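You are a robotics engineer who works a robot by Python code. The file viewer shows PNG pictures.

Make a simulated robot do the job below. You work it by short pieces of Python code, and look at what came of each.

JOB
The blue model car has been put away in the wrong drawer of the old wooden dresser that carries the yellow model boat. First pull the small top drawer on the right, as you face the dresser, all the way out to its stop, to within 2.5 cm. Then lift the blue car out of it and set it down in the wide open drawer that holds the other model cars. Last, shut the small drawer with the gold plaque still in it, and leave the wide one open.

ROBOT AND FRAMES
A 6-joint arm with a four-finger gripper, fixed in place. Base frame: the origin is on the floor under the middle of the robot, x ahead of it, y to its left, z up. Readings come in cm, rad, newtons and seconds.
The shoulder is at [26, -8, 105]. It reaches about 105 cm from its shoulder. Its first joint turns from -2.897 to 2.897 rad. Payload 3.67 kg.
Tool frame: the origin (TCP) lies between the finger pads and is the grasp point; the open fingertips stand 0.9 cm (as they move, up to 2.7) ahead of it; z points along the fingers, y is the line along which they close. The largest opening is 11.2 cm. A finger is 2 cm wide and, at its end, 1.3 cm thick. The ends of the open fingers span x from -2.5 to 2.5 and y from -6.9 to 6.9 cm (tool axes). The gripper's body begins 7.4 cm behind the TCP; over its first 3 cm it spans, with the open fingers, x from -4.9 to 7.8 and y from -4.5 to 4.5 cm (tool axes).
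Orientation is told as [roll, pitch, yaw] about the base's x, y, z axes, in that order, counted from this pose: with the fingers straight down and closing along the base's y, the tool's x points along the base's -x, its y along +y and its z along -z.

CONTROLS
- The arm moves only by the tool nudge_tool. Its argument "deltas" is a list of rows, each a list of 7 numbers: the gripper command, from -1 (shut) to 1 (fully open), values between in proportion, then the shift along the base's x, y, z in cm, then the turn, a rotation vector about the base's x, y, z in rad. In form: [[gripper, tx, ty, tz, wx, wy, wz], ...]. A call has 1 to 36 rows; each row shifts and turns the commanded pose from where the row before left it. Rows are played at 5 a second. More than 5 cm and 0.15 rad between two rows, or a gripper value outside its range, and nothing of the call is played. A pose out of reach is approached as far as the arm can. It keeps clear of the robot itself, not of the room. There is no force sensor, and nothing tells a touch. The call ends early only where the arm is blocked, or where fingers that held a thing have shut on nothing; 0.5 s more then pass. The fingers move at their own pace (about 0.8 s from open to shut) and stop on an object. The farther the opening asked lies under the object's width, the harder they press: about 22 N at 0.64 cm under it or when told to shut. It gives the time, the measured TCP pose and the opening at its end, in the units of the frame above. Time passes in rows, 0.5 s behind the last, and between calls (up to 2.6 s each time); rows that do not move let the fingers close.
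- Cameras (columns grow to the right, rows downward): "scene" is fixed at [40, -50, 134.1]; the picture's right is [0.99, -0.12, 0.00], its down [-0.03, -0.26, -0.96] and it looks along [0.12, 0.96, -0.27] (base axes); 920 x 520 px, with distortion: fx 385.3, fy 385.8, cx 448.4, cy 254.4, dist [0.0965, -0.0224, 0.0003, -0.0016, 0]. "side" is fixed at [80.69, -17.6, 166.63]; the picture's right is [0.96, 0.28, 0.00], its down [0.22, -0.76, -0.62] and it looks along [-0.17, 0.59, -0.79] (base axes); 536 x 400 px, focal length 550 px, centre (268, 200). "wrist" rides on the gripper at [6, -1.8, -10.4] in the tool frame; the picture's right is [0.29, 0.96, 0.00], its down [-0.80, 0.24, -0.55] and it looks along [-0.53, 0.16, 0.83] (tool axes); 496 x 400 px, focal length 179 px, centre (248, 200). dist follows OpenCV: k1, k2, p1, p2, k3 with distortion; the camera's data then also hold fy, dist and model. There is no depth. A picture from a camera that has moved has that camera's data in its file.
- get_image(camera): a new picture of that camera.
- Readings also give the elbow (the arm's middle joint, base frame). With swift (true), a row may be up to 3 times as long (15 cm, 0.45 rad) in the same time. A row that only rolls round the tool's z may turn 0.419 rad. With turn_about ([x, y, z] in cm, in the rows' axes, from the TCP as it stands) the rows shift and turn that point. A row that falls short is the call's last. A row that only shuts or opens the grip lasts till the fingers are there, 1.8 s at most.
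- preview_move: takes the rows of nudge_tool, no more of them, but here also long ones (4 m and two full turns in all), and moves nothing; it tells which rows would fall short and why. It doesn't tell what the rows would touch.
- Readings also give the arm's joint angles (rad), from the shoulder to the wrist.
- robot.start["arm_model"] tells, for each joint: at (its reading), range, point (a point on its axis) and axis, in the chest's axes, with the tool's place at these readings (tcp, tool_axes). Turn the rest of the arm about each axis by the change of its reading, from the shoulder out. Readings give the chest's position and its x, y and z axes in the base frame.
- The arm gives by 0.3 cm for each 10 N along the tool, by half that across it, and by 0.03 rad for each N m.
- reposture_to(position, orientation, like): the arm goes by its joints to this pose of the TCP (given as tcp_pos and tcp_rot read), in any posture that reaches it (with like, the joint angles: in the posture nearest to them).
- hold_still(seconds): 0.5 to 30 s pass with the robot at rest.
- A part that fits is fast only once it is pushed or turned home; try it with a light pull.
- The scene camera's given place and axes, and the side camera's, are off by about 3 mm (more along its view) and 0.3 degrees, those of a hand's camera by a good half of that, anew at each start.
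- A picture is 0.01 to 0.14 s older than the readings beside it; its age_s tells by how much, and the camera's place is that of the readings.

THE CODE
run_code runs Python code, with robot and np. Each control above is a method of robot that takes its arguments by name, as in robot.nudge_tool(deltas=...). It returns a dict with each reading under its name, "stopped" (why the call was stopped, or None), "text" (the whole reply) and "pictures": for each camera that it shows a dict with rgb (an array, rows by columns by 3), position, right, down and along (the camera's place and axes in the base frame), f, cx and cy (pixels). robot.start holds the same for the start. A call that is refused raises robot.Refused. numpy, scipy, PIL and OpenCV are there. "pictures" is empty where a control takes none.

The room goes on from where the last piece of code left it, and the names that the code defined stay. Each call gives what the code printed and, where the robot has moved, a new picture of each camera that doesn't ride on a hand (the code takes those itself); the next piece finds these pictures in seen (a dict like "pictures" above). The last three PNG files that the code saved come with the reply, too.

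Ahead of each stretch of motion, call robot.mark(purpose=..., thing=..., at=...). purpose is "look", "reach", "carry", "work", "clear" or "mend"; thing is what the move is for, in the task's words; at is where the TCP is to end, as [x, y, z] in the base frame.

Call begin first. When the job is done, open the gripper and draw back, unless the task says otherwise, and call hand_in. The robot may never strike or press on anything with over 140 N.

Request:
begin()

```text
The code runs in /workdir/runs/start0.
t: 0.0
tcp_pos: [61.75, -9.5, 100.09]
tcp_rot: [0.0, 0.002, 0.003]
width: 11.2
joint angles: [-0.152, 0.031, 0.0, 2.311, 0.0, 0.799, 0.152]
elbow: [31.21, -7.02, 147.38]
chest position: [26.17, 0.01, 104.85]
chest axes: [[1.0, 0.0004, -0.0013], [-0.0004, 1.0, 0.0003], [0.0013, -0.0003, 1.0]]
at 0 s; pictures: scene, side
```

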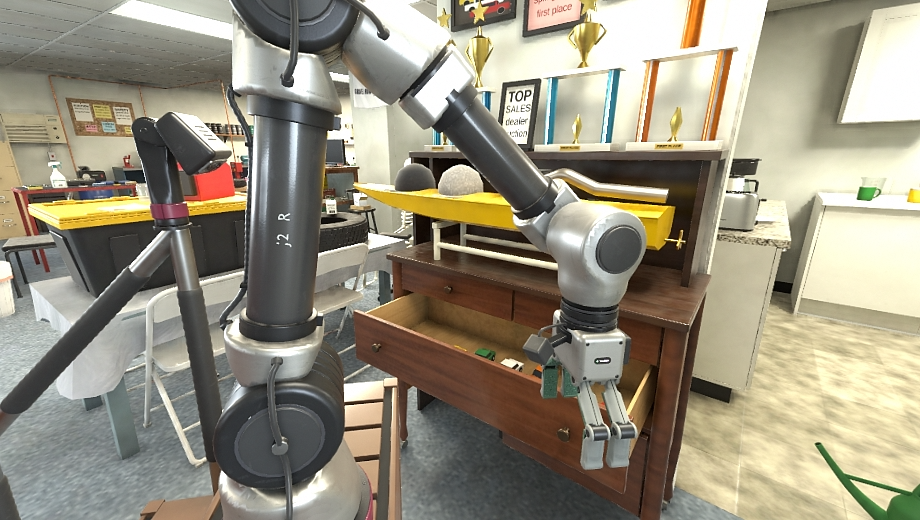

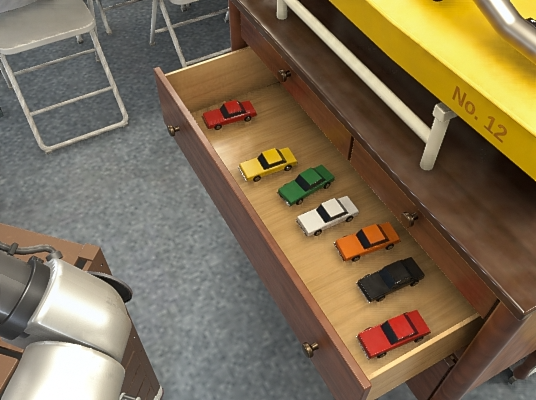

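```python
from PIL import Image
import cv2
s=robot.start
print({k:v for k,v in s.items() if k!='pictures'})
for k,p in s['pictures'].items():
    print(k,{a:b for a,b in p.items() if a!='rgb'})
w=robot.get_image(camera='wrist')
print(w['text'])
pw=w['pictures']['wrist']
print({a:b for a,b in pw.items() if a!='rgb'})
def save(p,name,sc=2,box=None):
    im=Image.fromarray(np.asarray(p['rgb']).astype(np.uint8))
    if box: im=im.crop(box)
    im=im.resize((int(im.width*sc),int(im.height*sc)),Image.BICUBIC); im.save(name)
save(pw,'w0.png',2); save(s['pictures']['side'],'side0.png',3); save(s['pictures']['scene'],'scene0.png',3,(330,160,760,520))
```

```text
{'stopped': None, 'text': 't: 0.0\ntcp_pos: [61.75, -9.5, 100.09]\ntcp_rot: [0.0, 0.002, 0.003]\nwidth: 11.2\njoint angles: [-0.152, 0.031, 0.0, 2.311, 0.0, 0.799, 0.152]\nelbow: [31.21, -7.02, 147.38]\nchest position: [26.17, 0.01, 104.85]\nchest axes: [[1.0, 0.0004, -0.0013], [-0.0004, 1.0, 0.0003], [0.0013, -0.0003, 1.0]]', 't': 0.0, 'tcp_pos': [61.75, -9.5, 100.09], 'tcp_rot': [0.0, 0.002, 0.003], 'width': 11.2, 'joint angles': [-0.152, 0.031, 0.0, 2.311, 0.0, 0.799, 0.152], 'elbow': [31.21, -7.02, 147.38], 'chest position': [26.17, 0.01, 104.85], 'chest axes': [[1.0, 0.0004, -0.0013], [-0.0004, 1.0, 0.0003], [0.0013, -0.0003, 1.0]], 'arm_model': {'at': [-0.15219, 0.03142, 0.0, 2.31099, 0.00035, 0.79954, 0.15115], 'range': [[-2.86234, 2.86234], [-1.46608, 2.05949], [0.0, 0.0], [0.03491, 2.56563], [-2.86234, 2.86234], [-2.00713, 2.00713], [-3.00197, 3.00197]], 'point': [[-0.12, -7.97, -14.89], [-0.14, -7.96, 0.11], [0.24, -7.9, 12.83], [5.08, -7.14, 42.37], [16.37, -5.41, 36.87], [35.55, -9.46, 19.06], [35.56, -9.46, 12.06]], 'axis': [[0.0013, -0.0003, -1.0], [-0.1515, 0.9885, -0.0005], [0.0, 0.0, 0.0], [-0.1515, 0.9885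, -0.0005], [0.7094, 0.1084, -0.6964], [-0.1513, 0.9885, -0.0002], [0.0008, -0.0001, -1.0]], 'slides': [False, False, False, False, False, False, False], 'tcp': [35.57, -9.46, -4.59], 'tool_axes': [[-1.0, -0.0007, -0.0008], [-0.0007, 1.0, -0.0001], [0.0008, -0.0001, -1.0]]}}
scene {'position': array([ 40. , -50. , 134.1]), 'right': array([ 0.9927, -0.1209,  0.    ]), 'down': array([-0.0321, -0.2636, -0.9641]), 'along': array([ 0.1166,  0.957 , -0.2656]), 'f': 385.3, 'cx': 448.4, 'cy': 254.4, 'fy': 385.8, 'dist': array([ 0.0965, -0.0224,  0.0003, -0.0016,  0.    ]), 'model': 'radial', 'age_s': 0.048}
wrist {'position': array([ 55.97, -11.27, 110.52]), 'right': array([-2.883e-01,  9.575e-01,  8.000e-04]), 'down': array([0.7974, 0.2397, 0.5539]), 'along': array([ 0.5301,  0.1603, -0.8326]), 'f': 179.3, 'cx': 248.0, 'cy': 200.0, 'age_s': 0.034}
side {'position': array([ 80.69, -17.6 , 166.63]), 'right': array([0.9594, 0.282 , 0.    ]), 'down': array([ 0.222 , -0.7553, -0.6166]), 'along': array([-0.1739,  0.5916, -0.7873]), 'f': 549.5, 'cx': 268.0, 'cy': 200.0, 'age_s': 0.022}
taken
{'position': array([ 55.97, -11.27, 110.52]), 'right': array([-2.883e-01,  9.575e-01,  8.000e-04]), 'down': array([0.7974, 0.2397, 0.5539]), 'along': array([ 0.5301,  0.1603, -0.8326]), 'f': 179.3, 'cx': 248.0, 'cy': 200.0, 'age_s': 0.034}
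at 0 s; pictures: w0.png, side0.png, scene0.png
```

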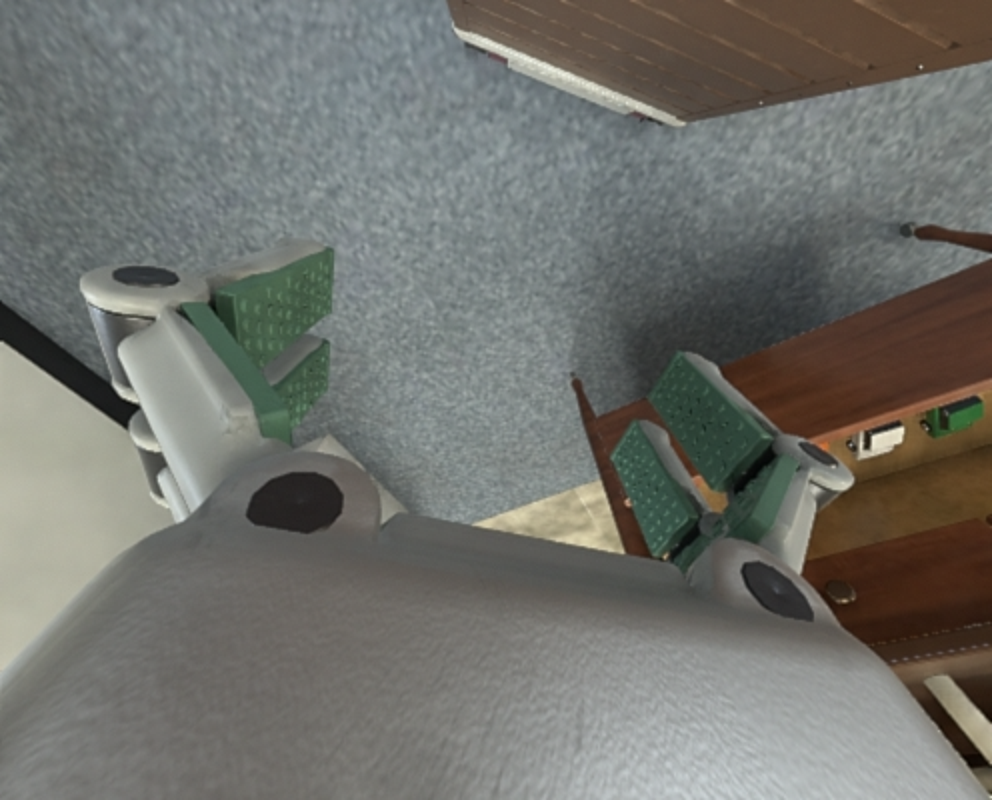

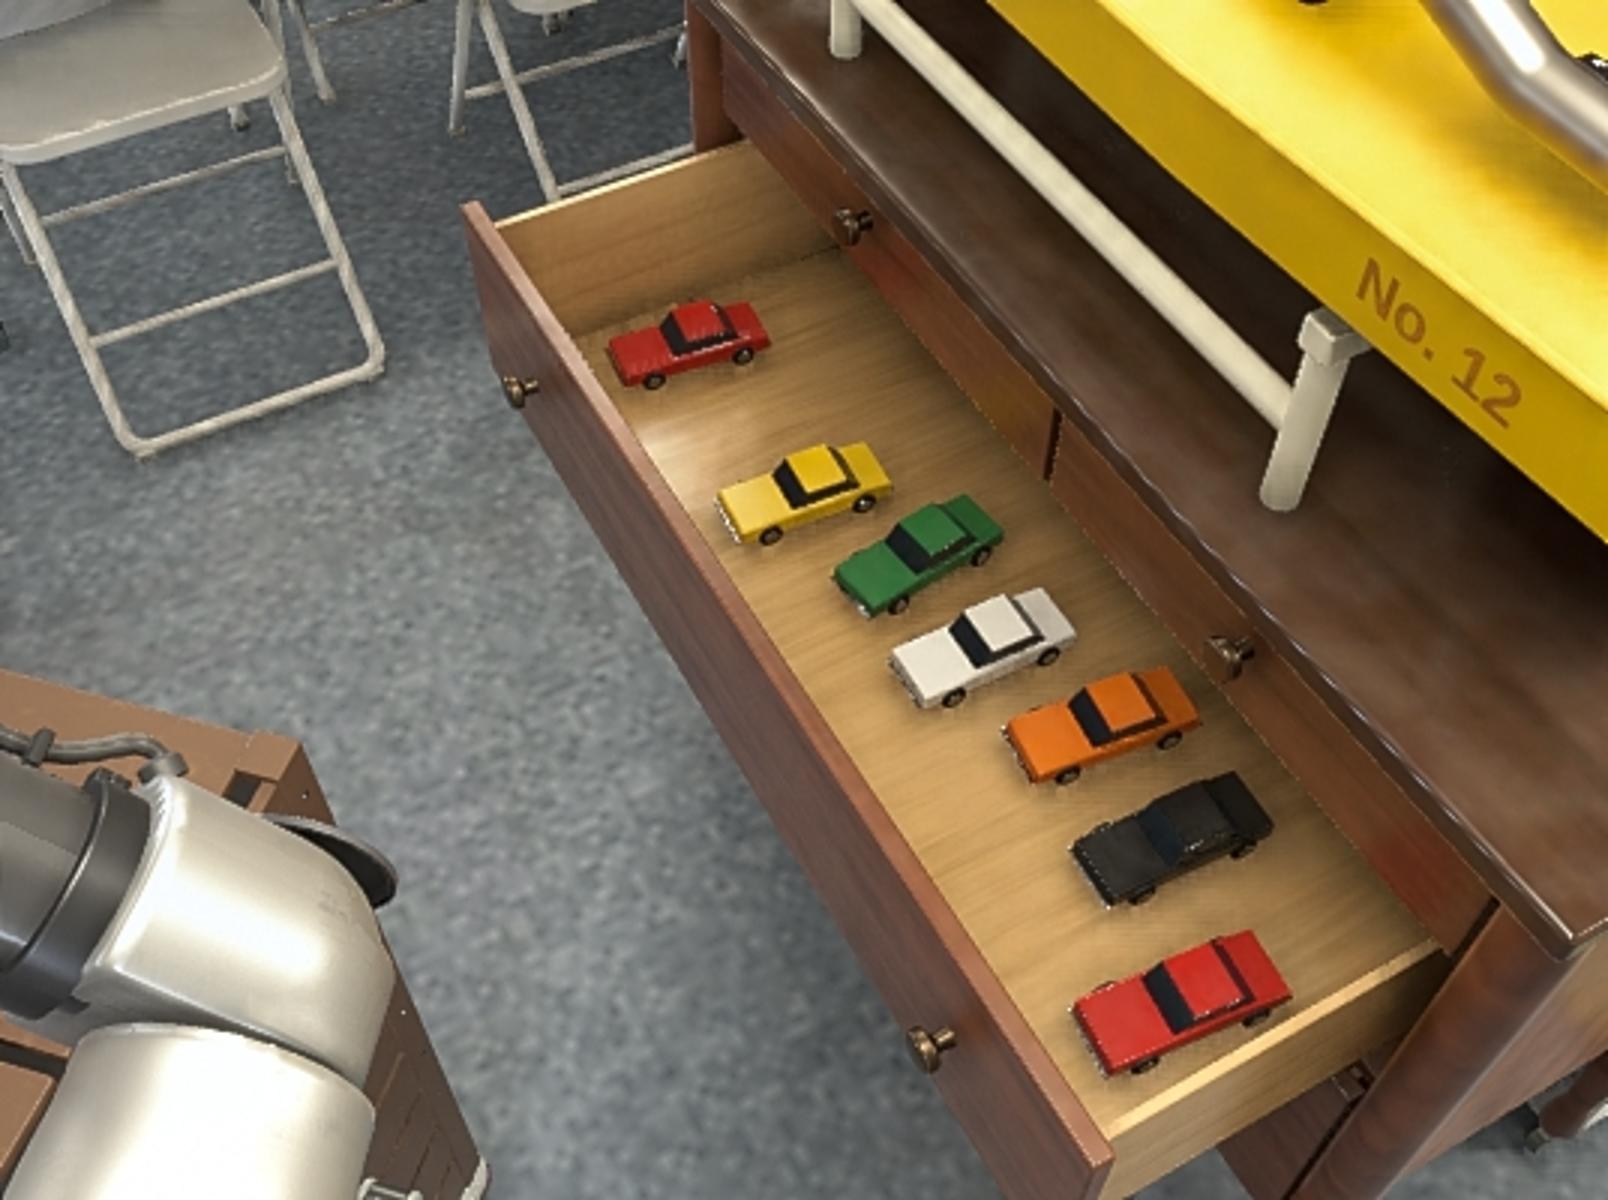

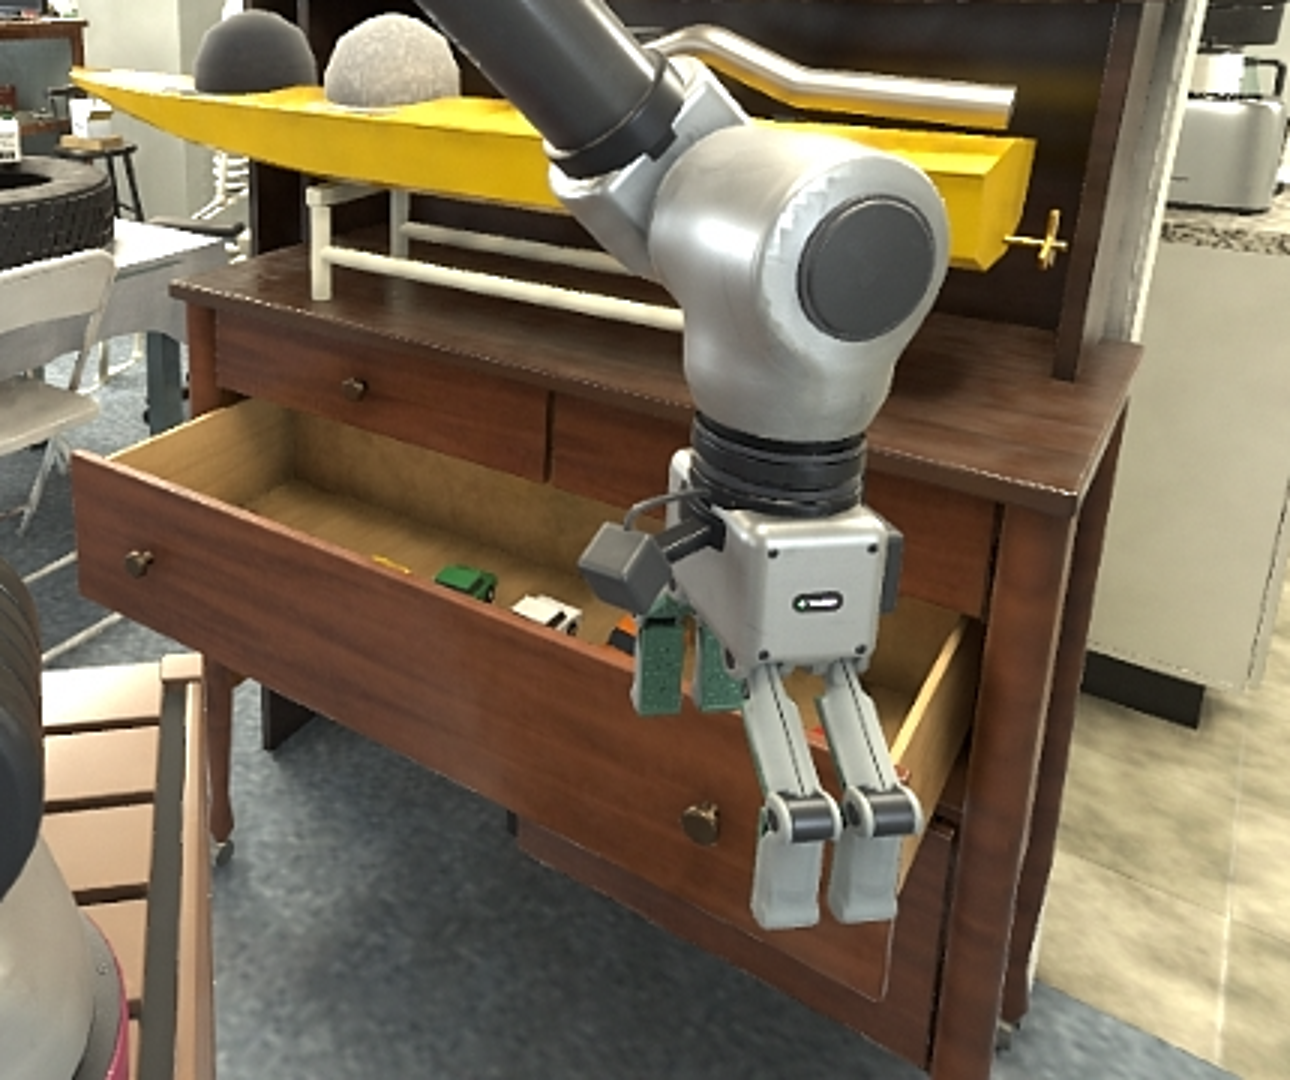

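```python
np.set_printoptions(precision=2,suppress=True)
def ray(p,uv):
    u,v=uv
    if 'dist' in p and p['dist'] is not None:
        K=np.array([[p['f'],0,p['cx']],[0,p['fy'],p['cy']],[0,0,1]])
        x,y=cv2.undistortPoints(np.array([[[u,v]]],float),K,np.array(p['dist']))[0,0]
    else: x,y=(u-p['cx'])/p['f'],(v-p['cy'])/p['f']
    d=x*np.array(p['right'])+y*np.array(p['down'])+np.array(p['along'])
    return np.array(p['position'],float),d/np.linalg.norm(d)
def proj(p,X):
    d=np.array(X,float)-p['position']; z=d@p['along']; x=d@p['right']/z; y=d@p['down']/z
    if 'dist' in p:
        k1,k2,p1,p2,k3=p['dist']; r=x*x+y*y; c=1+k1*r+k2*r*r
        x,y=x*c+2*p1*x*y+p2*(r+2*x*x), y*c+p1*(r+2*y*y)+2*p2*x*y
    return np.array([p['cx']+p['f']*x,p['cy']+p.get('fy',p['f'])*y])
def tri(*rs):
    A=np.zeros((3,3));b=np.zeros(3)
    for o,d in rs:
        M=np.eye(3)-np.outer(d,d);A+=M;b+=M@o
    X=np.linalg.solve(A,b)
    return X,[round(float(np.linalg.norm(np.cross(X-o,d))),2) for o,d in rs]
def hit(r,n,c):
    o,d=r;n=np.array(n,float);return o+d*(c-o@n)/(d@n)
SC=s['pictures']['scene'];SD=s['pictures']['side']
sc=lambda u,v:ray(SC,(330+u/3,160+v/3)); sd=lambda u,v:ray(SD,(u/3,v/3)); wr=lambda u,v:ray(pw,(u/2,v/2))
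P={}
for n,a,b in [('Lknob',(352,388),(846,226)),('WL',(136,564),(513,391)),('WR',(700,824),(921,1048)),('Wtopleft',(73,455),(463,206)),('topR',(1075,495),(1572,940)),('div',(547,481),(1046,480)),('foot',(321,298),(846,55)),('Rlow',(985,620),(1452,953)),('WtopR',(908,771),(1113,1160))]:
    P[n],e=tri(sc(*a),sd(*b));print(n,P[n],e)
print('Rknob',tri(sd(1222,657),wr(840,592)))
print('white roof',tri(sd(1000,622),wr(885,437),sc(548,603)))
print('green roof',tri(sd(935,528),wr(962,412),sc(466,571)))
save(SD,'a.png',10,(380,185,450,250));save(SD,'b.png',10,(280,320,350,380));save(pw,'c.png',6,(370,240,496,360))
```

```text
Lknob [55.45 79.46 85.11] [0.08, 0.08]
WL [29.76 69.96 69.11] [0.14, 0.14]
WR [76.05 23.88 69.15] [0.0, 0.0]
Wtopleft [22.07 81.03 77.96] [0.28, 0.28]
topR [106.13  27.84  93.49] [0.1, 0.1]
div [74.89 63.03 79.65] [0.04, 0.04]
foot [52.69 88.59 93.74] [0.16, 0.16]
Rlow [104.63  33.76  79.15] [0.12, 0.12]
WtopR [87.76 16.88 78.4 ] [0.19, 0.19]
Rknob (array([88.55, 46.71, 84.87]), [0.1, 0.1])
white roof (array([73.72, 59.37, 66.63]), [0.32, 0.88, 0.84])
green roof (array([66.61, 67.68, 66.05]), [0.25, 0.98, 0.88])
at 0 s; pictures: a.png, b.png, c.png
```

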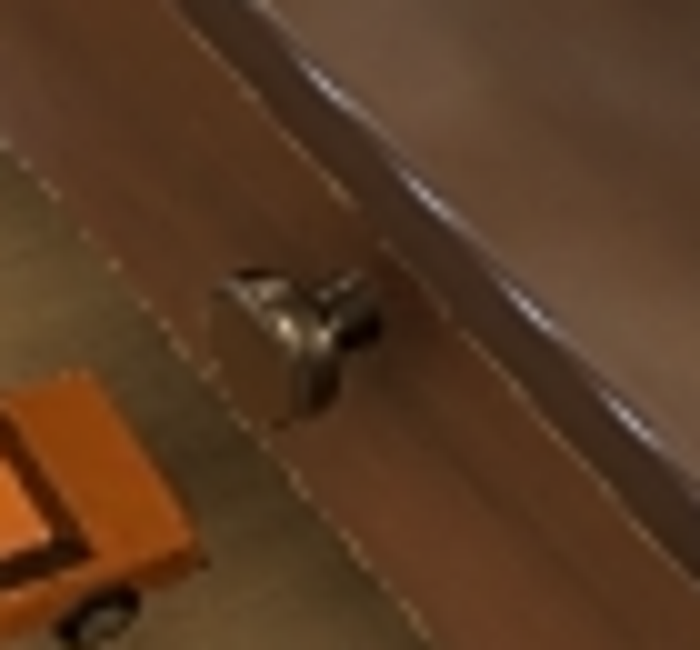

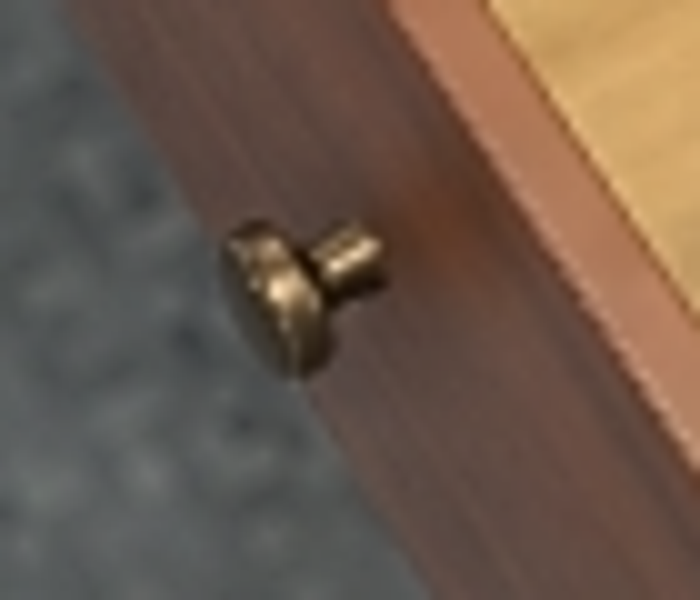

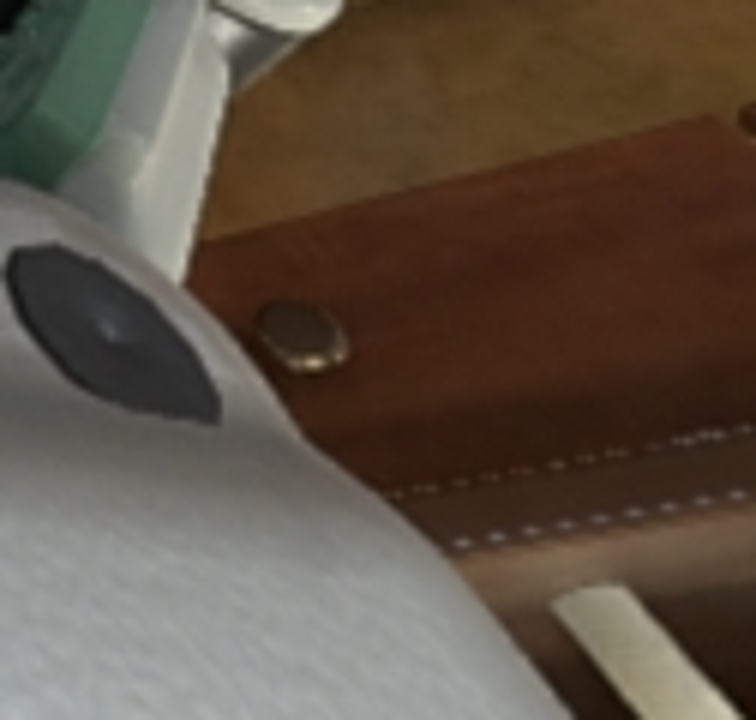

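```python
from scipy.spatial.transform import Rotation as Rot
from scipy.optimize import least_squares
RK=np.array([88.55,46.71,84.9])
for a,b in [(P['WL'],P['WR']),(P['Lknob'],RK),(P['Wtopleft'],P['WtopR']),(P['div'],P['Rlow'])]:
    v=b-a;print(np.degrees(np.arctan2(v[1],v[0])))
# edges from side view alone on horizontal planes
Z=[0,0,1]
for nm,a,b,z in [('wide front top',(463,206),(1090,1166),78.2),('wide front in',(478,202),(1113,1158),78.2),('top edge',(712,10),(1572,940),93.5),('left side',(495,224),(745,140),77),('right side',(1112,1140),(1432,940),77)]:
    A=hit(sd(*a),Z,z);B=hit(sd(*b),Z,z);v=B-A;print(nm,A,B,np.degrees(np.arctan2(v[1],v[0])))
ang=np.radians(45.2)
N=np.array([np.cos(ang),np.sin(ang),0]);U=np.array([N[1],-N[0],0]);O=np.array([RK[0],RK[1],0])
D=lambda X:np.array([(X-O)@U,(X-O)@N,X[2]])
B_=lambda a,d,z:O+a*U+d*N+np.array([0,0,z])
for k in P:print(k,D(P[k]))
# knob details in plane a=0
for nm,uv in [('face',(255,355)),('rim back',(300,338)),('stem base',(362,308))]:
    print(nm,D(hit(ray(SD,(380+uv[0]/10,185+uv[1]/10)),Z,84.9)))
for nm,uv in [('face',(257,310)),('rim back',(295,290)),('stem base',(368,255)),('e1',(240,222)),('e2',(312,378))]:
    print(nm,D(hit(ray(SD,(280+uv[0]/10,320+uv[1]/10)),Z,69.15)))
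print('top back right',D(hit(sc(1143,346),Z,93.6)),'top left',D(hit(sc(170,284),Z,93.6)))
print('stand foot R',D(hit(sd(1280,497),Z,93.6)))
AM=s['arm_model'];CH=np.array(s['chest position']);CA=np.array(s['chest axes']).T
def fk(q,full=False):
    R=np.eye(3);t=np.zeros(3);pts=[]
    for i in range(7):
        ax=np.array(AM['axis'][i]);p=np.array(AM['point'][i]);pts.append(CH+CA@(R@p+t))
        if np.linalg.norm(ax)<.5:continue
        Ri=Rot.from_rotvec(ax/np.linalg.norm(ax)*(q[i]-AM['at'][i])).as_matrix()
        t=R@(p-Ri@p)+t;R=R@Ri
    X=CH+CA@(R@np.array(AM['tcp'])+t);T=CA@R@np.array(AM['tool_axes']).T
    return (X,T,pts) if full else (X,T)
R0=np.diag([-1.,1,-1])
def Rtool(yaw,down): # degrees; down=90 straight down
    return Rot.from_euler('xyz',[0,-np.radians(90-down),np.radians(yaw)]).as_matrix()@R0
rpy=lambda T:Rot.from_matrix(T@R0.T).as_euler('xyz')
Trpy=lambda r:Rot.from_euler('xyz',r).as_matrix()@R0
idx=[0,1,3,4,5,6]
def ik(X,T,q0):
    def f(v):
        q=np.zeros(7);q[idx]=v;x,t=fk(q);return np.r_[x-X,30*Rot.from_matrix(t@T.T).as_rotvec()]
    r=least_squares(f,np.array(q0)[idx]);q=np.zeros(7);q[idx]=r.x;return q,r.cost
for dn in (15,20,25,30):
    q=np.array([-.8,.9,0,1.4,0,-.5,0])
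    for d in (-1,-10,-20,-26,-32):
        q,c=ik(B_(0,d,85),Rtool(45.2,dn),q);print(dn,d,q,round(c,3),D(fk(q,1)[2][5]))
```

```text
-44.871561966714374
-44.697219677969876
-44.32112381093081
-44.55671712380573
wide front top [21.9  81.04 78.2 ] [86.78 16.14 78.2 ] -45.00841367433498
wide front in [22.9  81.88 78.2 ] [87.89 16.92 78.2 ] -44.98636334361512
top edge [41.08 91.61 93.5 ] [106.19  27.76  93.5 ] -44.44275543655814
left side [24.64 80.95 77.  ] [41.33 97.82 77.  ] 45.3138217571939
right side [87.76 18.36 77.  ] [103.96  35.65  77.  ] 46.874828052704025
Lknob [-46.56  -0.08  85.11]
WL [-58.09 -24.93  69.11]
WR [  7.21 -25.01  69.15]
Wtopleft [-71.36 -22.49  77.96]
topR [25.77 -1.   93.49]
div [-21.19   1.96  79.65]
foot [-54.95   4.45  93.74]
Rlow [20.54  2.14 79.15]
WtopR [ 20.46 -21.73  78.4 ]
face [ 0.01 -0.51 84.9 ]
rim back [ 0.1   0.46 84.9 ]
stem base [ 0.1   1.89 84.9 ]
face [  7.37 -25.39  69.15]
rim back [  7.38 -24.57  69.15]
stem base [  7.45 -23.01  69.15]
e1 [  5.75 -24.77  69.15]
e2 [  8.98 -25.18  69.15]
top back right [25.62 45.14 93.6 ] top left [-75.46  -1.97  93.6 ]
stand foot R [-3.58  4.81 93.6 ]
15 -1 [-0.81  1.04  0.    1.64  0.02 -0.84 -0.01] 0.0 [  0.   -23.84  91.12]
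15 -10 [-0.81  0.94  0.    1.94  0.02 -1.06 -0.01] 0.0 [  0.   -32.84  91.12]
15 -20 [-0.81  0.89  0.    2.24  0.03 -1.29 -0.  ] 0.0 [  0.   -42.84  91.12]
15 -26 [-0.82  0.88  0.    2.4   0.03 -1.45  0.  ] 0.0 [  0.   -48.84  91.12]
15 -32 [-0.83  0.9   0.    2.55  0.04 -1.62  0.01] 0.0 [  0.   -54.84  91.12]
20 -1 [-0.81  1.01  0.    1.63  0.03 -0.72 -0.01] 0.0 [  0.   -23.22  93.09]
20 -10 [-0.81  0.91  0.    1.94  0.02 -0.93 -0.01] 0.0 [  0.   -32.22  93.09]
20 -20 [-0.81  0.84  0.    2.24  0.03 -1.16 -0.  ] 0.0 [  0.   -42.22  93.09]
20 -26 [-0.82  0.82  0.    2.4   0.03 -1.31  0.  ] 0.0 [  0.   -48.22  93.09]
20 -32 [-0.83  0.84  0.    2.56  0.03 -1.47  0.01] 0.0 [  0.   -54.22  93.09]
25 -1 [-0.81  0.98  0.    1.61  0.03 -0.59 -0.02] 0.0 [  0.   -22.43  94.99]
25 -10 [-0.81  0.87  0.    1.93  0.03 -0.79 -0.01] 0.0 [  0.   -31.43  94.99]
25 -20 [-0.81  0.79  0.    2.23  0.03 -1.02 -0.  ] 0.0 [  0.   -41.43  94.99]
25 -26 [-0.82  0.77  0.    2.4   0.03 -1.16  0.  ] 0.0 [  0.   -47.43  94.99]
25 -32 [-0.82  0.77  0.    2.56  0.03 -1.32  0.01] 0.0 [  0.   -53.43  94.99]
30 -1 [-0.81  0.96  0.    1.58  0.03 -0.45 -0.02] 0.0 [  0.   -21.48  96.82]
30 -10 [-0.81  0.84  0.    1.91  0.03 -0.66 -0.01] 0.0 [  0.   -30.48  96.82]
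30 -20 [-0.81  0.75  0.    2.21  0.03 -0.87 -0.01] 0.0 [  0.   -40.48  96.82]
30 -26 [-0.82  0.72  0.    2.38  0.03 -1.01 -0.  ] 0.0 [  0.   -46.48  96.82]
30 -32 [-0.82  0.71  0.    2.55  0.03 -1.16  0.  ] 0.0 [  0.   -52.48  96.82]
at 0 s; pictures: none, as the robot has not moved
```

```python
cmd={'X':np.array(s['tcp_pos']),'T':Trpy(s['tcp_rot']),'g':1.0}
last=s
gw=lambda w:w/11.2*2-1
def mkrows(poses):
    X,T=cmd['X'],cmd['T'];rows=[]
    for X2,T2,g in poses:
        rows.append([float(g),*map(float,X2-X),*map(float,Rot.from_matrix(T2@T.T).as_rotvec())]);X,T=X2,T2
    return rows
def play(poses):
    global last
    r=robot.nudge_tool(deltas=mkrows(poses));last=r
    cmd['X'],cmd['T'],cmd['g']=poses[-1]
    print('stopped',r['stopped'],'t',r['t'],'D',D(np.array(r['tcp_pos'])),'cmdD',D(cmd['X']),'w',r['width'],'roterr',np.round(Rot.from_matrix(Trpy(r['tcp_rot'])@cmd['T'].T).as_rotvec()*1000),'q',r['joint angles'])
    return r
def ease(n,k=0.25):
    t=np.linspace(0,1,1001);v=np.minimum(1,np.minimum(t,1-t)/k);c=np.cumsum(v);c/=c[-1]
    return np.interp(np.arange(1,n+1)/n,t,c)
TK=Rtool(45.1,15)
q0=np.array(AM['at']);q1,c=ik(B_(0,-8,86.2),TK,[-.8,.9,0,1.9,0,-1,0]);print(q1,c)
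poses=[]
for e in ease(20):
    ee=np.full(7,e);ee[1]=e**1.25;ee[3]=e**1.25
    q=q0+(q1-q0)*ee;q[4]=q1[4]*max(0,(e-.6)/.4)
    X,T=fk(q);poses.append((X,T,1+(gw(6)-1)*e));print(D(X),np.degrees(rpy(T)),round(q[5],2))
rows=np.array(mkrows(poses));print(np.linalg.norm(rows[:,1:4],axis=1).max(),np.linalg.norm(rows[:,4:],axis=1).max())
print(robot.preview_move(deltas=rows.tolist())['text'])
```

```text
[-0.81  0.94  0.    1.89  0.03 -0.99 -0.01] 5.652757101933552e-24
[ 20.62 -58.36 100.18] [ 0.09 -0.61  0.39] 0.79
[ 20.87 -57.2  100.02] [ 0.36 -2.41  1.33] 0.75
[ 21.26 -55.21  99.73] [ 0.76 -5.29  2.87] 0.69
[ 21.71 -52.33  99.29] [ 1.25 -9.2   4.99] 0.61
[ 22.07 -48.52  98.72] [  1.8  -14.08   7.69] 0.5
[ 22.16 -44.23  98.07] [  2.3  -19.37  10.64] 0.38
[ 21.91 -39.93  97.4 ] [  2.71 -24.55  13.56] 0.26
[ 21.28 -35.68  96.7 ] [  3.03 -29.64  16.47] 0.14
[ 20.29 -31.53  95.95] [  3.26 -34.66  19.38] 0.02
[ 18.94 -27.54  95.14] [  3.39 -39.62  22.29] -0.1
[ 17.23 -23.76  94.26] [  3.42 -44.51  25.23] -0.22
[ 15.2  -20.27  93.29] [  3.44 -49.34  28.03] -0.34
[ 12.9  -17.12  92.22] [  3.42 -54.12  30.7 ] -0.46
[ 10.35 -14.33  91.06] [  3.25 -58.85  33.44] -0.58
[  7.58 -11.95  89.79] [  2.87 -63.54  36.31] -0.7
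[  4.93 -10.18  88.57] [  2.27 -67.7   39.1 ] -0.8
[ 2.8  -9.07 87.56] [  1.53 -70.92  41.5 ] -0.89
[ 1.25 -8.43 86.81] [  0.78 -73.2   43.4 ] -0.95
[ 0.31 -8.1  86.35] [  0.21 -74.55  44.66] -0.98
[-0.  -8.  86.2] [  0.  -75.   45.1] -0.99
4.361086678666867 0.10722384479865452
every row is in reach
at 0 s; pictures: scene, side
```

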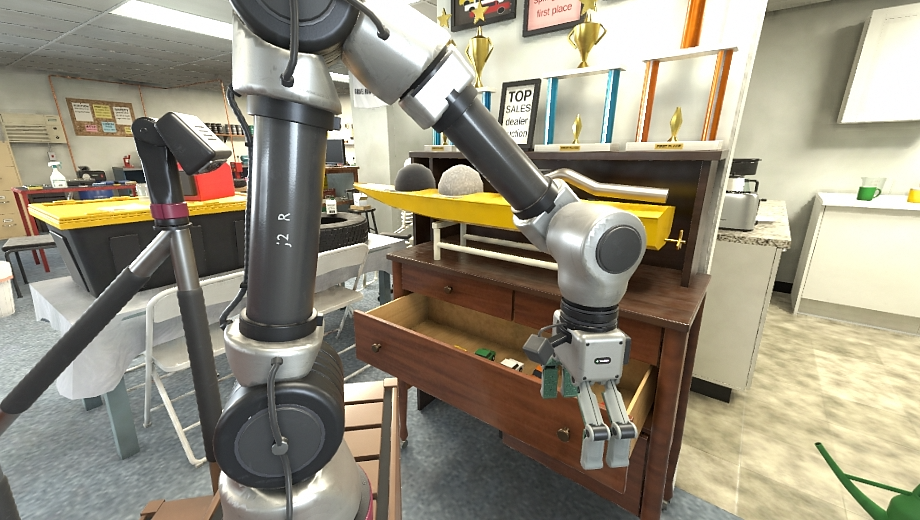

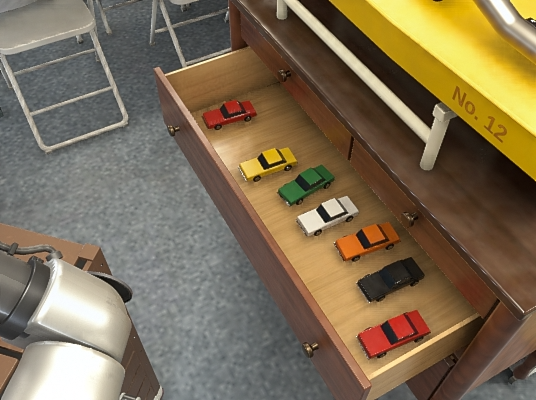

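```python
X0=np.array(s['tcp_pos']);T0=Trpy(s['tcp_rot'])
for uv in [(579,566),(585,582),(641,614),(603,523),(670,578),(626,520)]:
    for y in (-9,-13.5):
        t=T0.T@(hit(sc(*uv),[0,1,0],y)-X0);print(uv,y,t,[round(85.6+(Rtool(45,dn)@t)[2],1) for dn in (15,20,25,30)])
```

```text
(579, 566) -9 [  7.65   0.52 -10.47] [np.float64(80.9), np.float64(82.0), np.float64(83.1), np.float64(84.2)]
(579, 566) -13.5 [  9.22  -3.97 -13.05] [np.float64(80.1), np.float64(81.4), np.float64(82.8), np.float64(84.1)]
(585, 582) -9 [ 7.37  0.52 -9.74] [np.float64(81.0), np.float64(82.0), np.float64(83.0), np.float64(84.1)]
(585, 582) -13.5 [  8.97  -3.97 -12.4 ] [np.float64(80.1), np.float64(81.4), np.float64(82.7), np.float64(84.0)]
(641, 614) -9 [ 4.93  0.51 -8.15] [np.float64(82.9), np.float64(83.8), np.float64(84.6), np.float64(85.4)]
(641, 614) -13.5 [  6.8   -3.98 -10.99] [np.float64(81.9), np.float64(83.0), np.float64(84.1), np.float64(85.2)]
(603, 523) -9 [  6.75   0.52 -12.32] [np.float64(82.3), np.float64(83.5), np.float64(84.7), np.float64(85.9)]
(603, 523) -13.5 [  8.42  -3.97 -14.69] [np.float64(81.3), np.float64(82.7), np.float64(84.2), np.float64(85.7)]
(670, 578) -9 [ 3.81  0.51 -9.72] [np.float64(84.4), np.float64(85.3), np.float64(86.3), np.float64(87.2)]
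(670, 578) -13.5 [  5.8   -3.98 -12.38] [np.float64(83.2), np.float64(84.4), np.float64(85.6), np.float64(86.8)]
(626, 520) -9 [  5.81   0.52 -12.4 ] [np.float64(83.2), np.float64(84.4), np.float64(85.6), np.float64(86.8)]
(626, 520) -13.5 [  7.58  -3.98 -14.77] [np.float64(82.1), np.float64(83.5), np.float64(85.0), np.float64(86.4)]
at 0 s; pictures: none, as the robot has not moved
```

```python
TK=Rtool(45.1,22)
q1,c=ik(B_(0,-7,86.2),TK,[-.8,.9,0,1.9,0,-1,0]);print(q1,c)
poses=[]
for e in ease(20):
    ee=np.full(7,e);ee[1]=e**1.25;ee[3]=e**1.25;ee[0]=1-(1-e)**1.4
    q=q0+(q1-q0)*ee;q[4]=q1[4]*max(0,(e-.65)/.35)
    X,T=fk(q);poses.append((X,T,1+(gw(5.6)-1)*e))
rows=np.array(mkrows(poses));print(np.linalg.norm(rows[:,1:4],axis=1).max(),np.linalg.norm(rows[:,4:],axis=1).max())
pv=robot.preview_move(deltas=rows.tolist())['text'];print(pv)
if 'every row' in pv:
    robot.mark(purpose='reach',thing='knob of the small top drawer on the right',at=B_(0,-1.7,85.5).tolist())
    play(poses)
    def wimg(name='w.png',sc=2.5):
        p=robot.get_image(camera='wrist')['pictures']['wrist'];save(p,name,sc);return p
    p1=wimg()
    print(proj(p1,B_(0,-.45,84.9))*2.5)
```

```text
[-0.81  0.9   0.    1.84  0.03 -0.79 -0.01] 1.1154362386605298e-27
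4.569221837097339 0.10682359164368127
every row is in reach
stopped None t 5.2 D [ 0.17 -7.2  86.47] cmdD [ 0.  -7.  86.2] w 5.77 roterr [ 2.  2. -3.] q [-0.808, 0.89, 0.0, 1.852, 0.03, -0.789, -0.01]
[617.97 419.69]
at 5 s; pictures: scene, side, w.png
```

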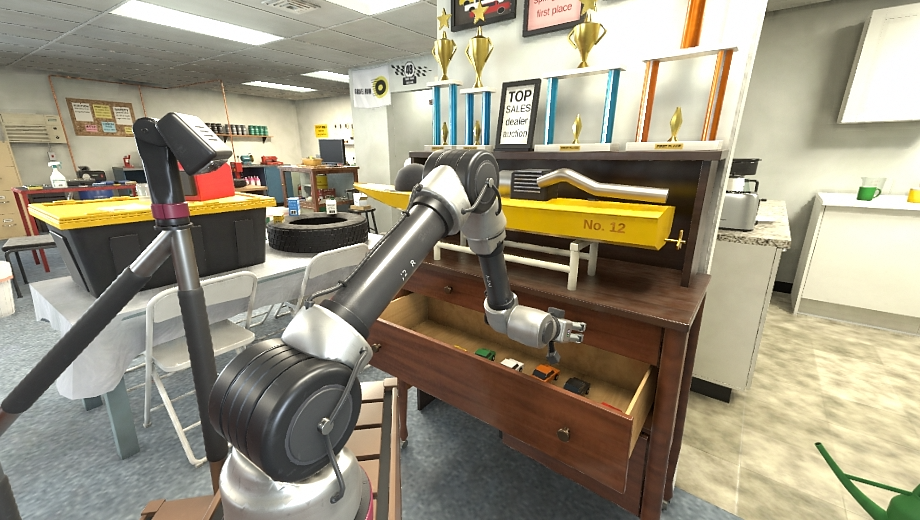

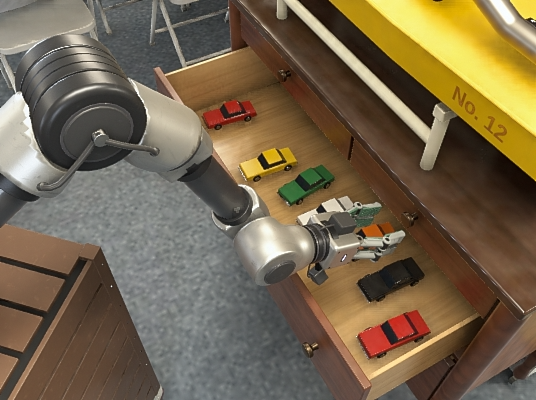

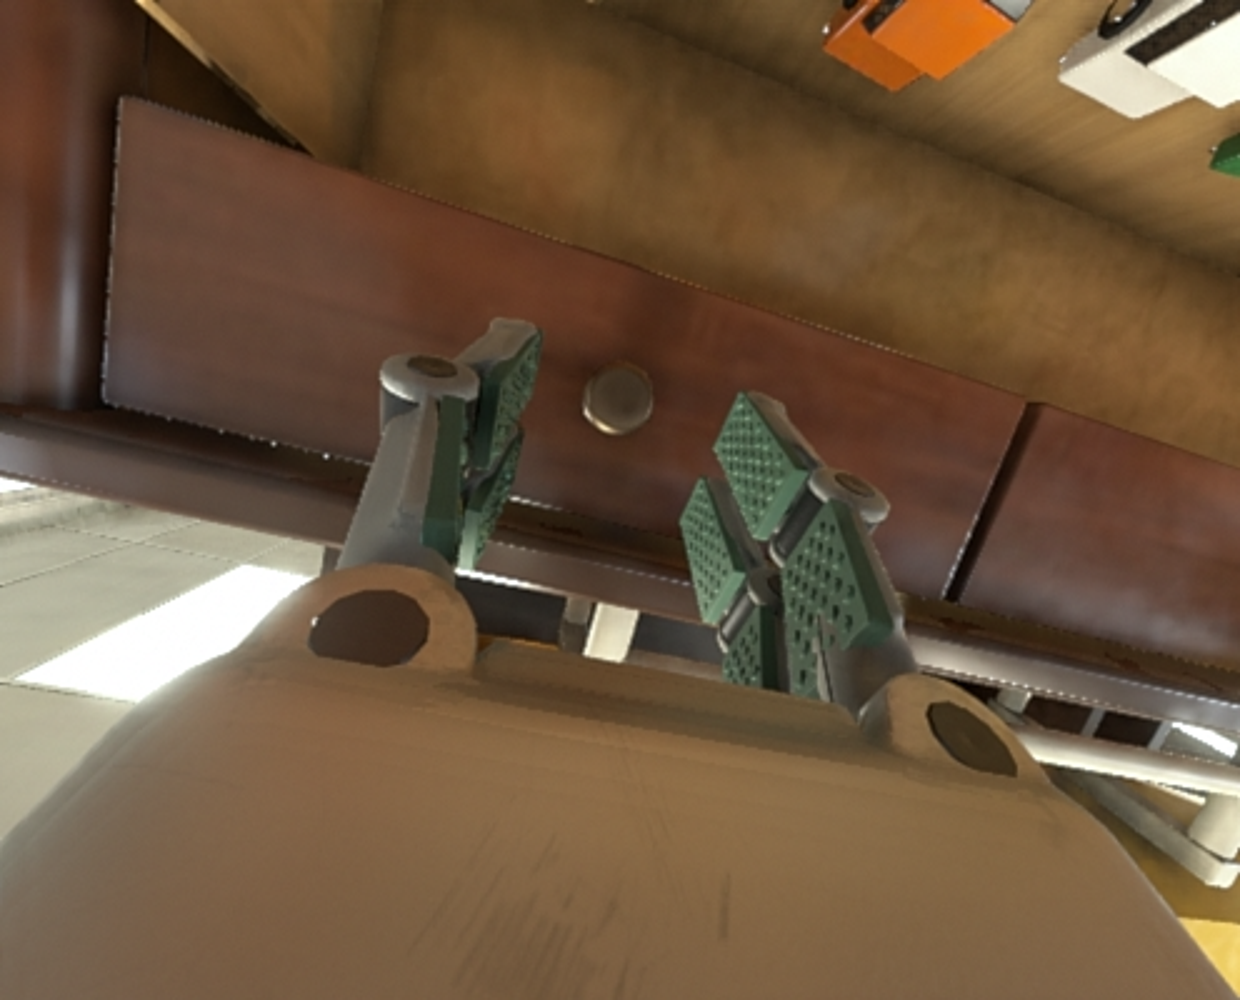

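```python
w1=lambda u,v:ray(p1,(u/2.5,v/2.5))
print(D(p1['position']),p1['along'])
r=robot.get_image(camera='wrist');print({k:v for k,v in r.items() if k!='pictures'})
Xm=np.array(last['tcp_pos']);Tm=Trpy(last['tcp_rot'])
print('cam in tool',Tm.T@(p1['position']-Xm),T0.T@(pw['position']-X0))
ks=ray(SD,(380+25.5,185+35.5))
for rs in [(ks,w1(621,396)),(ks,w1(621,396),ray(pw,(370+298/6,240+330/6)))]:
    X,e=tri(*rs);print('knob face',D(X),e)
X,e=tri(w1(120,96),sd(1452,953),sc(985,620));print('Rlow',D(X),e)
X,e=tri(w1(120,96),sd(1452,953));print('Rlow',D(X),e)
X,e=tri(w1(1035,402),sd(1046,480),sc(547,481));print('div',D(X),e)
for uv in [(120,96),(103,403),(1028,402),(943,598)]:
    print(D(hit(w1(*uv),N,O@N+2.1)))
for uv in [(583,400),(653,400),(618,363),(618,435)]:
    print('k',D(hit(w1(*uv),N,O@N-0.1)))
# fingertips in tool frame
for uv,y in [((743,393),2.88),((714,446),2.88),((700,478),2.88),((680,523),2.88),((541,332),-2.88),((522,428),-2.88)]:
    o,d=w1(*uv);print(hit((Tm.T@(o-Xm),Tm.T@d),[0,1,0],y))
save(seen['side'],'a.png',6,(300,170,450,290));save(seen['scene'],'b.png',8,(520,290,640,380))
```

```text
[  1.96 -18.96  84.7 ] [0.58 0.8  0.18]
{'stopped': None, 'text': 'taken', 'taken': ''}
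cam in tool [  6.04  -1.85 -10.24] [  5.81  -1.75 -10.42]
knob face [-0.14 -0.01 84.04] [0.25, 0.25]
knob face [-0.09  0.02 84.25] [0.25, 0.35, 0.32]
Rlow [20.52  2.34 78.71] [0.37, 0.21, 0.29]
Rlow [20.45  2.28 78.54] [0.25, 0.25]
div [-21.81   2.94  78.6 ] [0.41, 0.33, 0.5]
[20.57  2.1  78.41]
[20.56  2.1  89.84]
[-20.27   2.1   78.61]
[-20.25   2.1   89.59]
k [ 1.56 -0.1  84.51]
k [-1.24 -0.1  83.74]
k [ 0.56 -0.1  82.72]
k [-0.2  -0.1  85.51]
[2.66 2.88 2.28]
[0.7  2.88 2.62]
[-0.49  2.88  2.55]
[-2.37  2.88  2.48]
[ 3.13 -2.88  0.54]
[ 0.66 -2.88  0.44]
at 5 s; pictures: a.png, b.png
```

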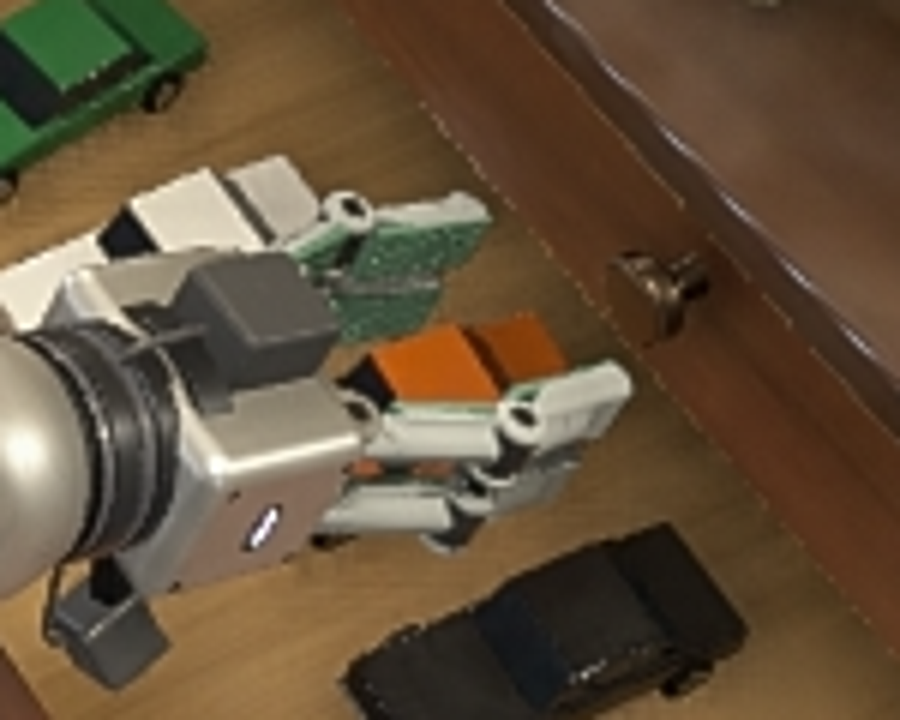

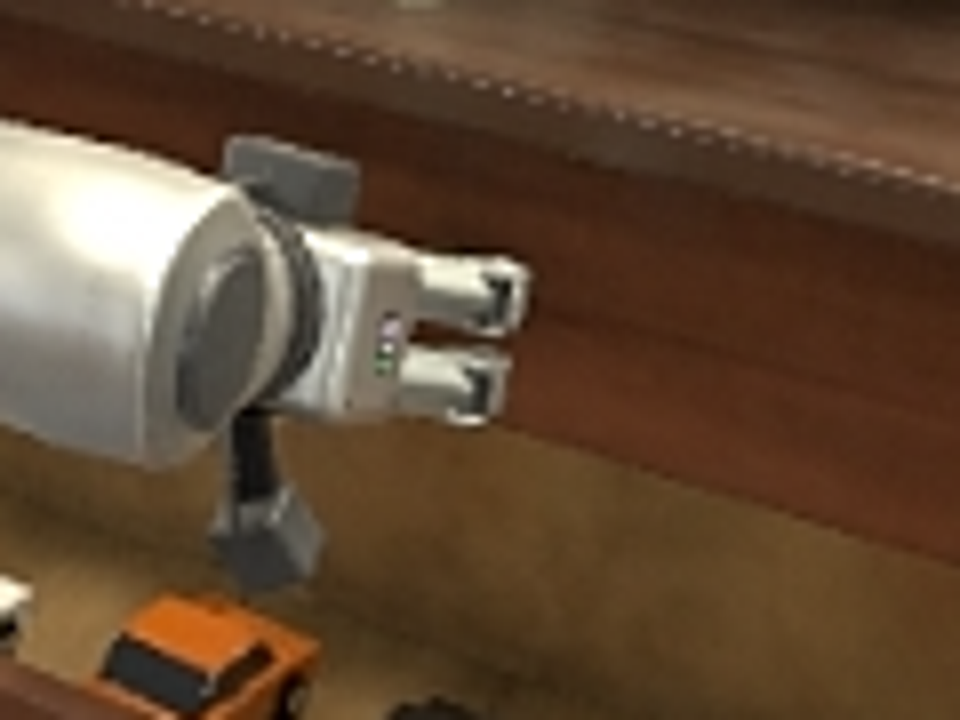

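```python
def line(X2,n,T2=None,g=None,k=.3):
    X,T,g0=cmd['X'],cmd['T'],cmd['g'];T2=T if T2 is None else T2;g=g0 if g is None else g
    w=Rot.from_matrix(T2@T.T).as_rotvec()
    return [(X+(X2-X)*e,Rot.from_rotvec(w*e).as_matrix()@T,g0+(g-g0)*e) for e in ease(n,k)]
G=B_(0.1,-1.5,84.9)
robot.mark(purpose='reach',thing='knob of the small top drawer on the right',at=G.tolist())
play(line(G,5)+[(G,TK,-1)])
p2=wimg();print(D(p2['position']))
save(robot.get_image(camera='side')['pictures']['side'],'a.png',6,(300,170,450,290))
```

```text
stopped None t 7.4 D [-0.15 -1.58 85.08] cmdD [ 0.1 -1.5 84.9] w 2.75 roterr [-1.  6.  0.] q [-0.808, 0.979, 0.0, 1.653, 0.028, -0.677, -0.012]
[  1.84 -13.6   83.53]
at 7 s; pictures: scene, side, w.png, a.png
```

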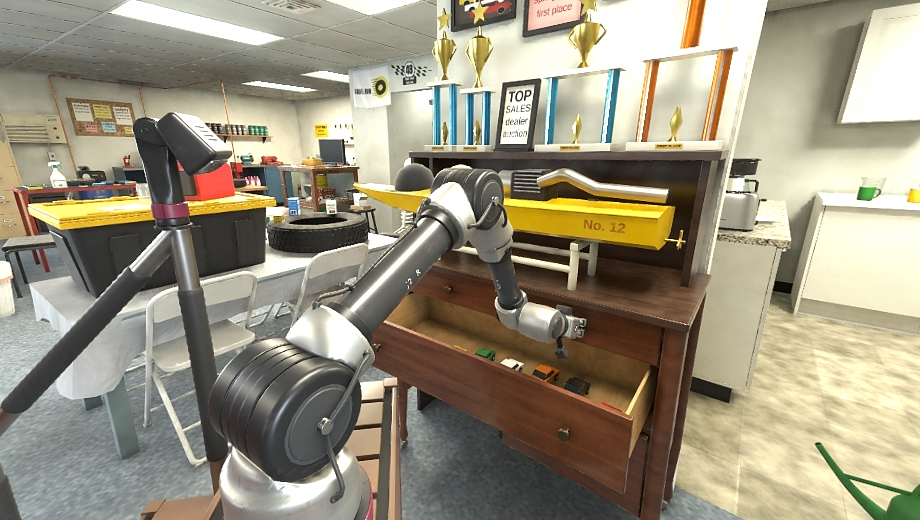

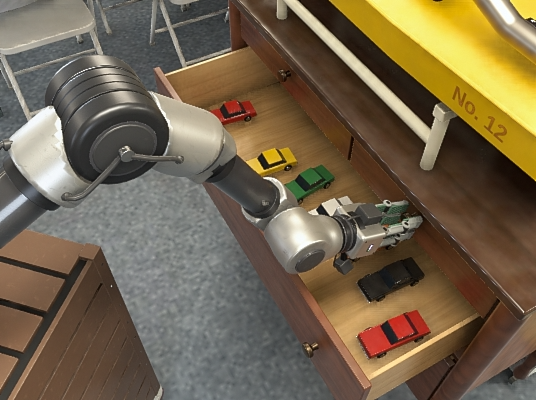

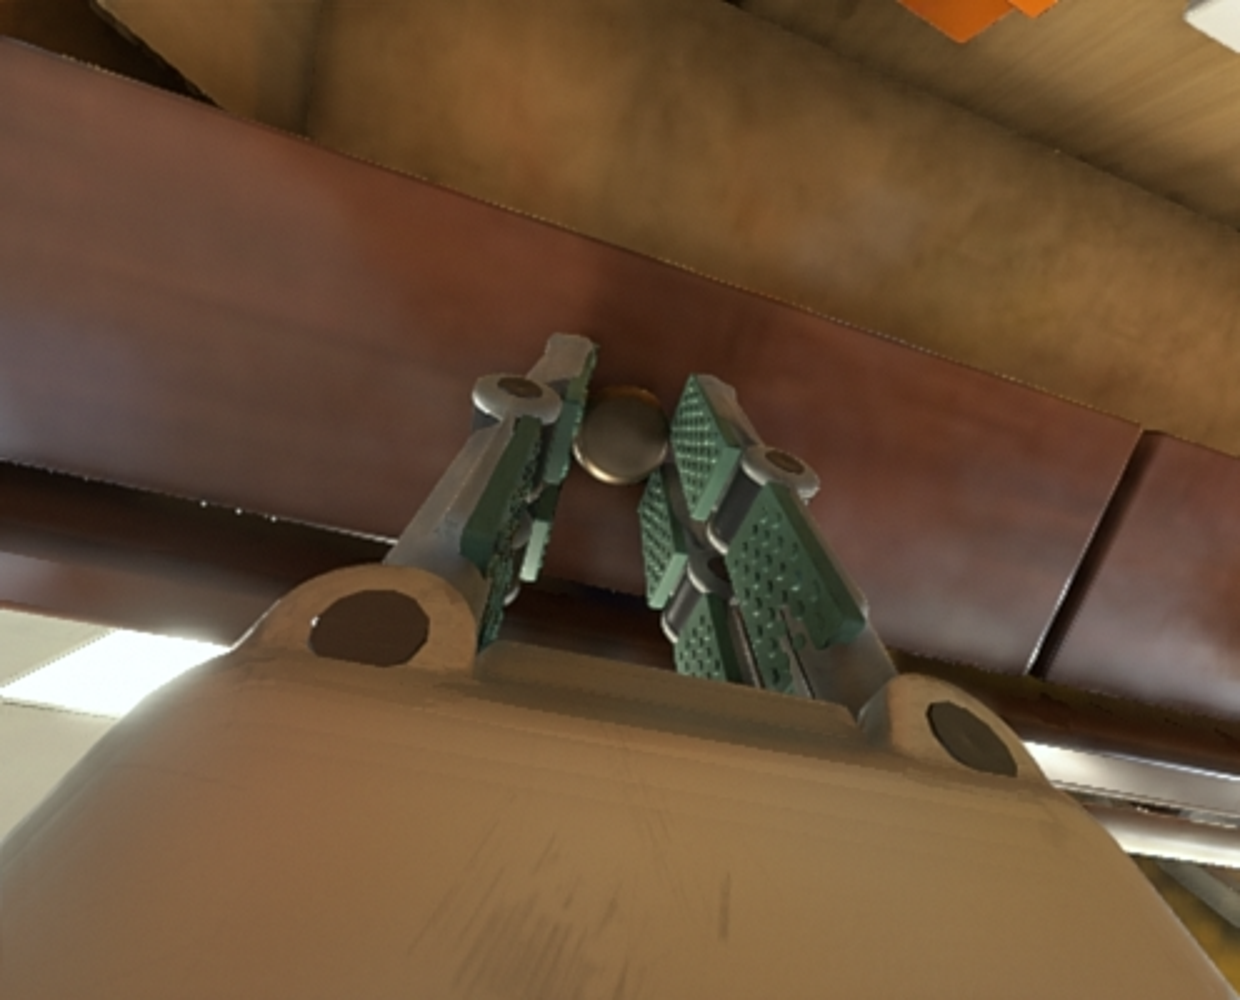

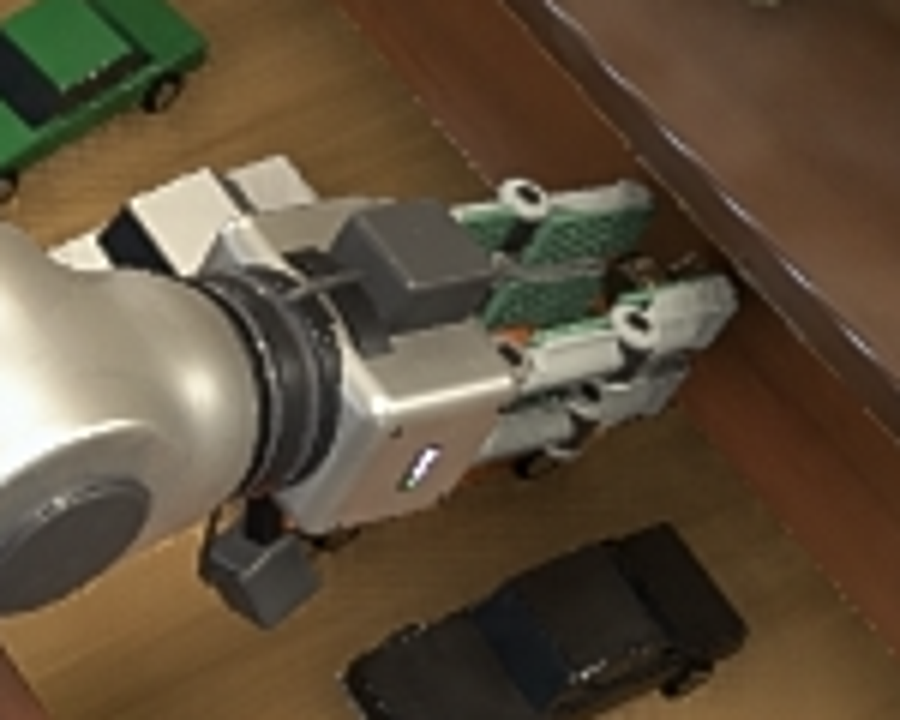

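```python
w2=lambda u,v:ray(p2,(u/2.5,v/2.5));s6=lambda u,v:ray(SD,(300+u/6,170+v/6))
for a,b in [((697,375),(597,307)),((671,418),(606,272)),((641,508),(651,205)),((655,470),(636,245)),((622,430),(633,303))]:
    X,e=tri(w2(*a),s6(*b));print(D(X),e)
save(p2,'a.png',8,(190,120,320,250))
```

```text
[-1.83  0.37 81.72] [0.13, 0.13]
[-1.71  0.5  83.27] [0.41, 0.41]
[-1.65  1.34 86.43] [0.29, 0.29]
[-1.54  0.92 84.94] [0.16, 0.16]
[-0.12  0.03 83.99] [0.28, 0.28]
at 7 s; pictures: a.png
```

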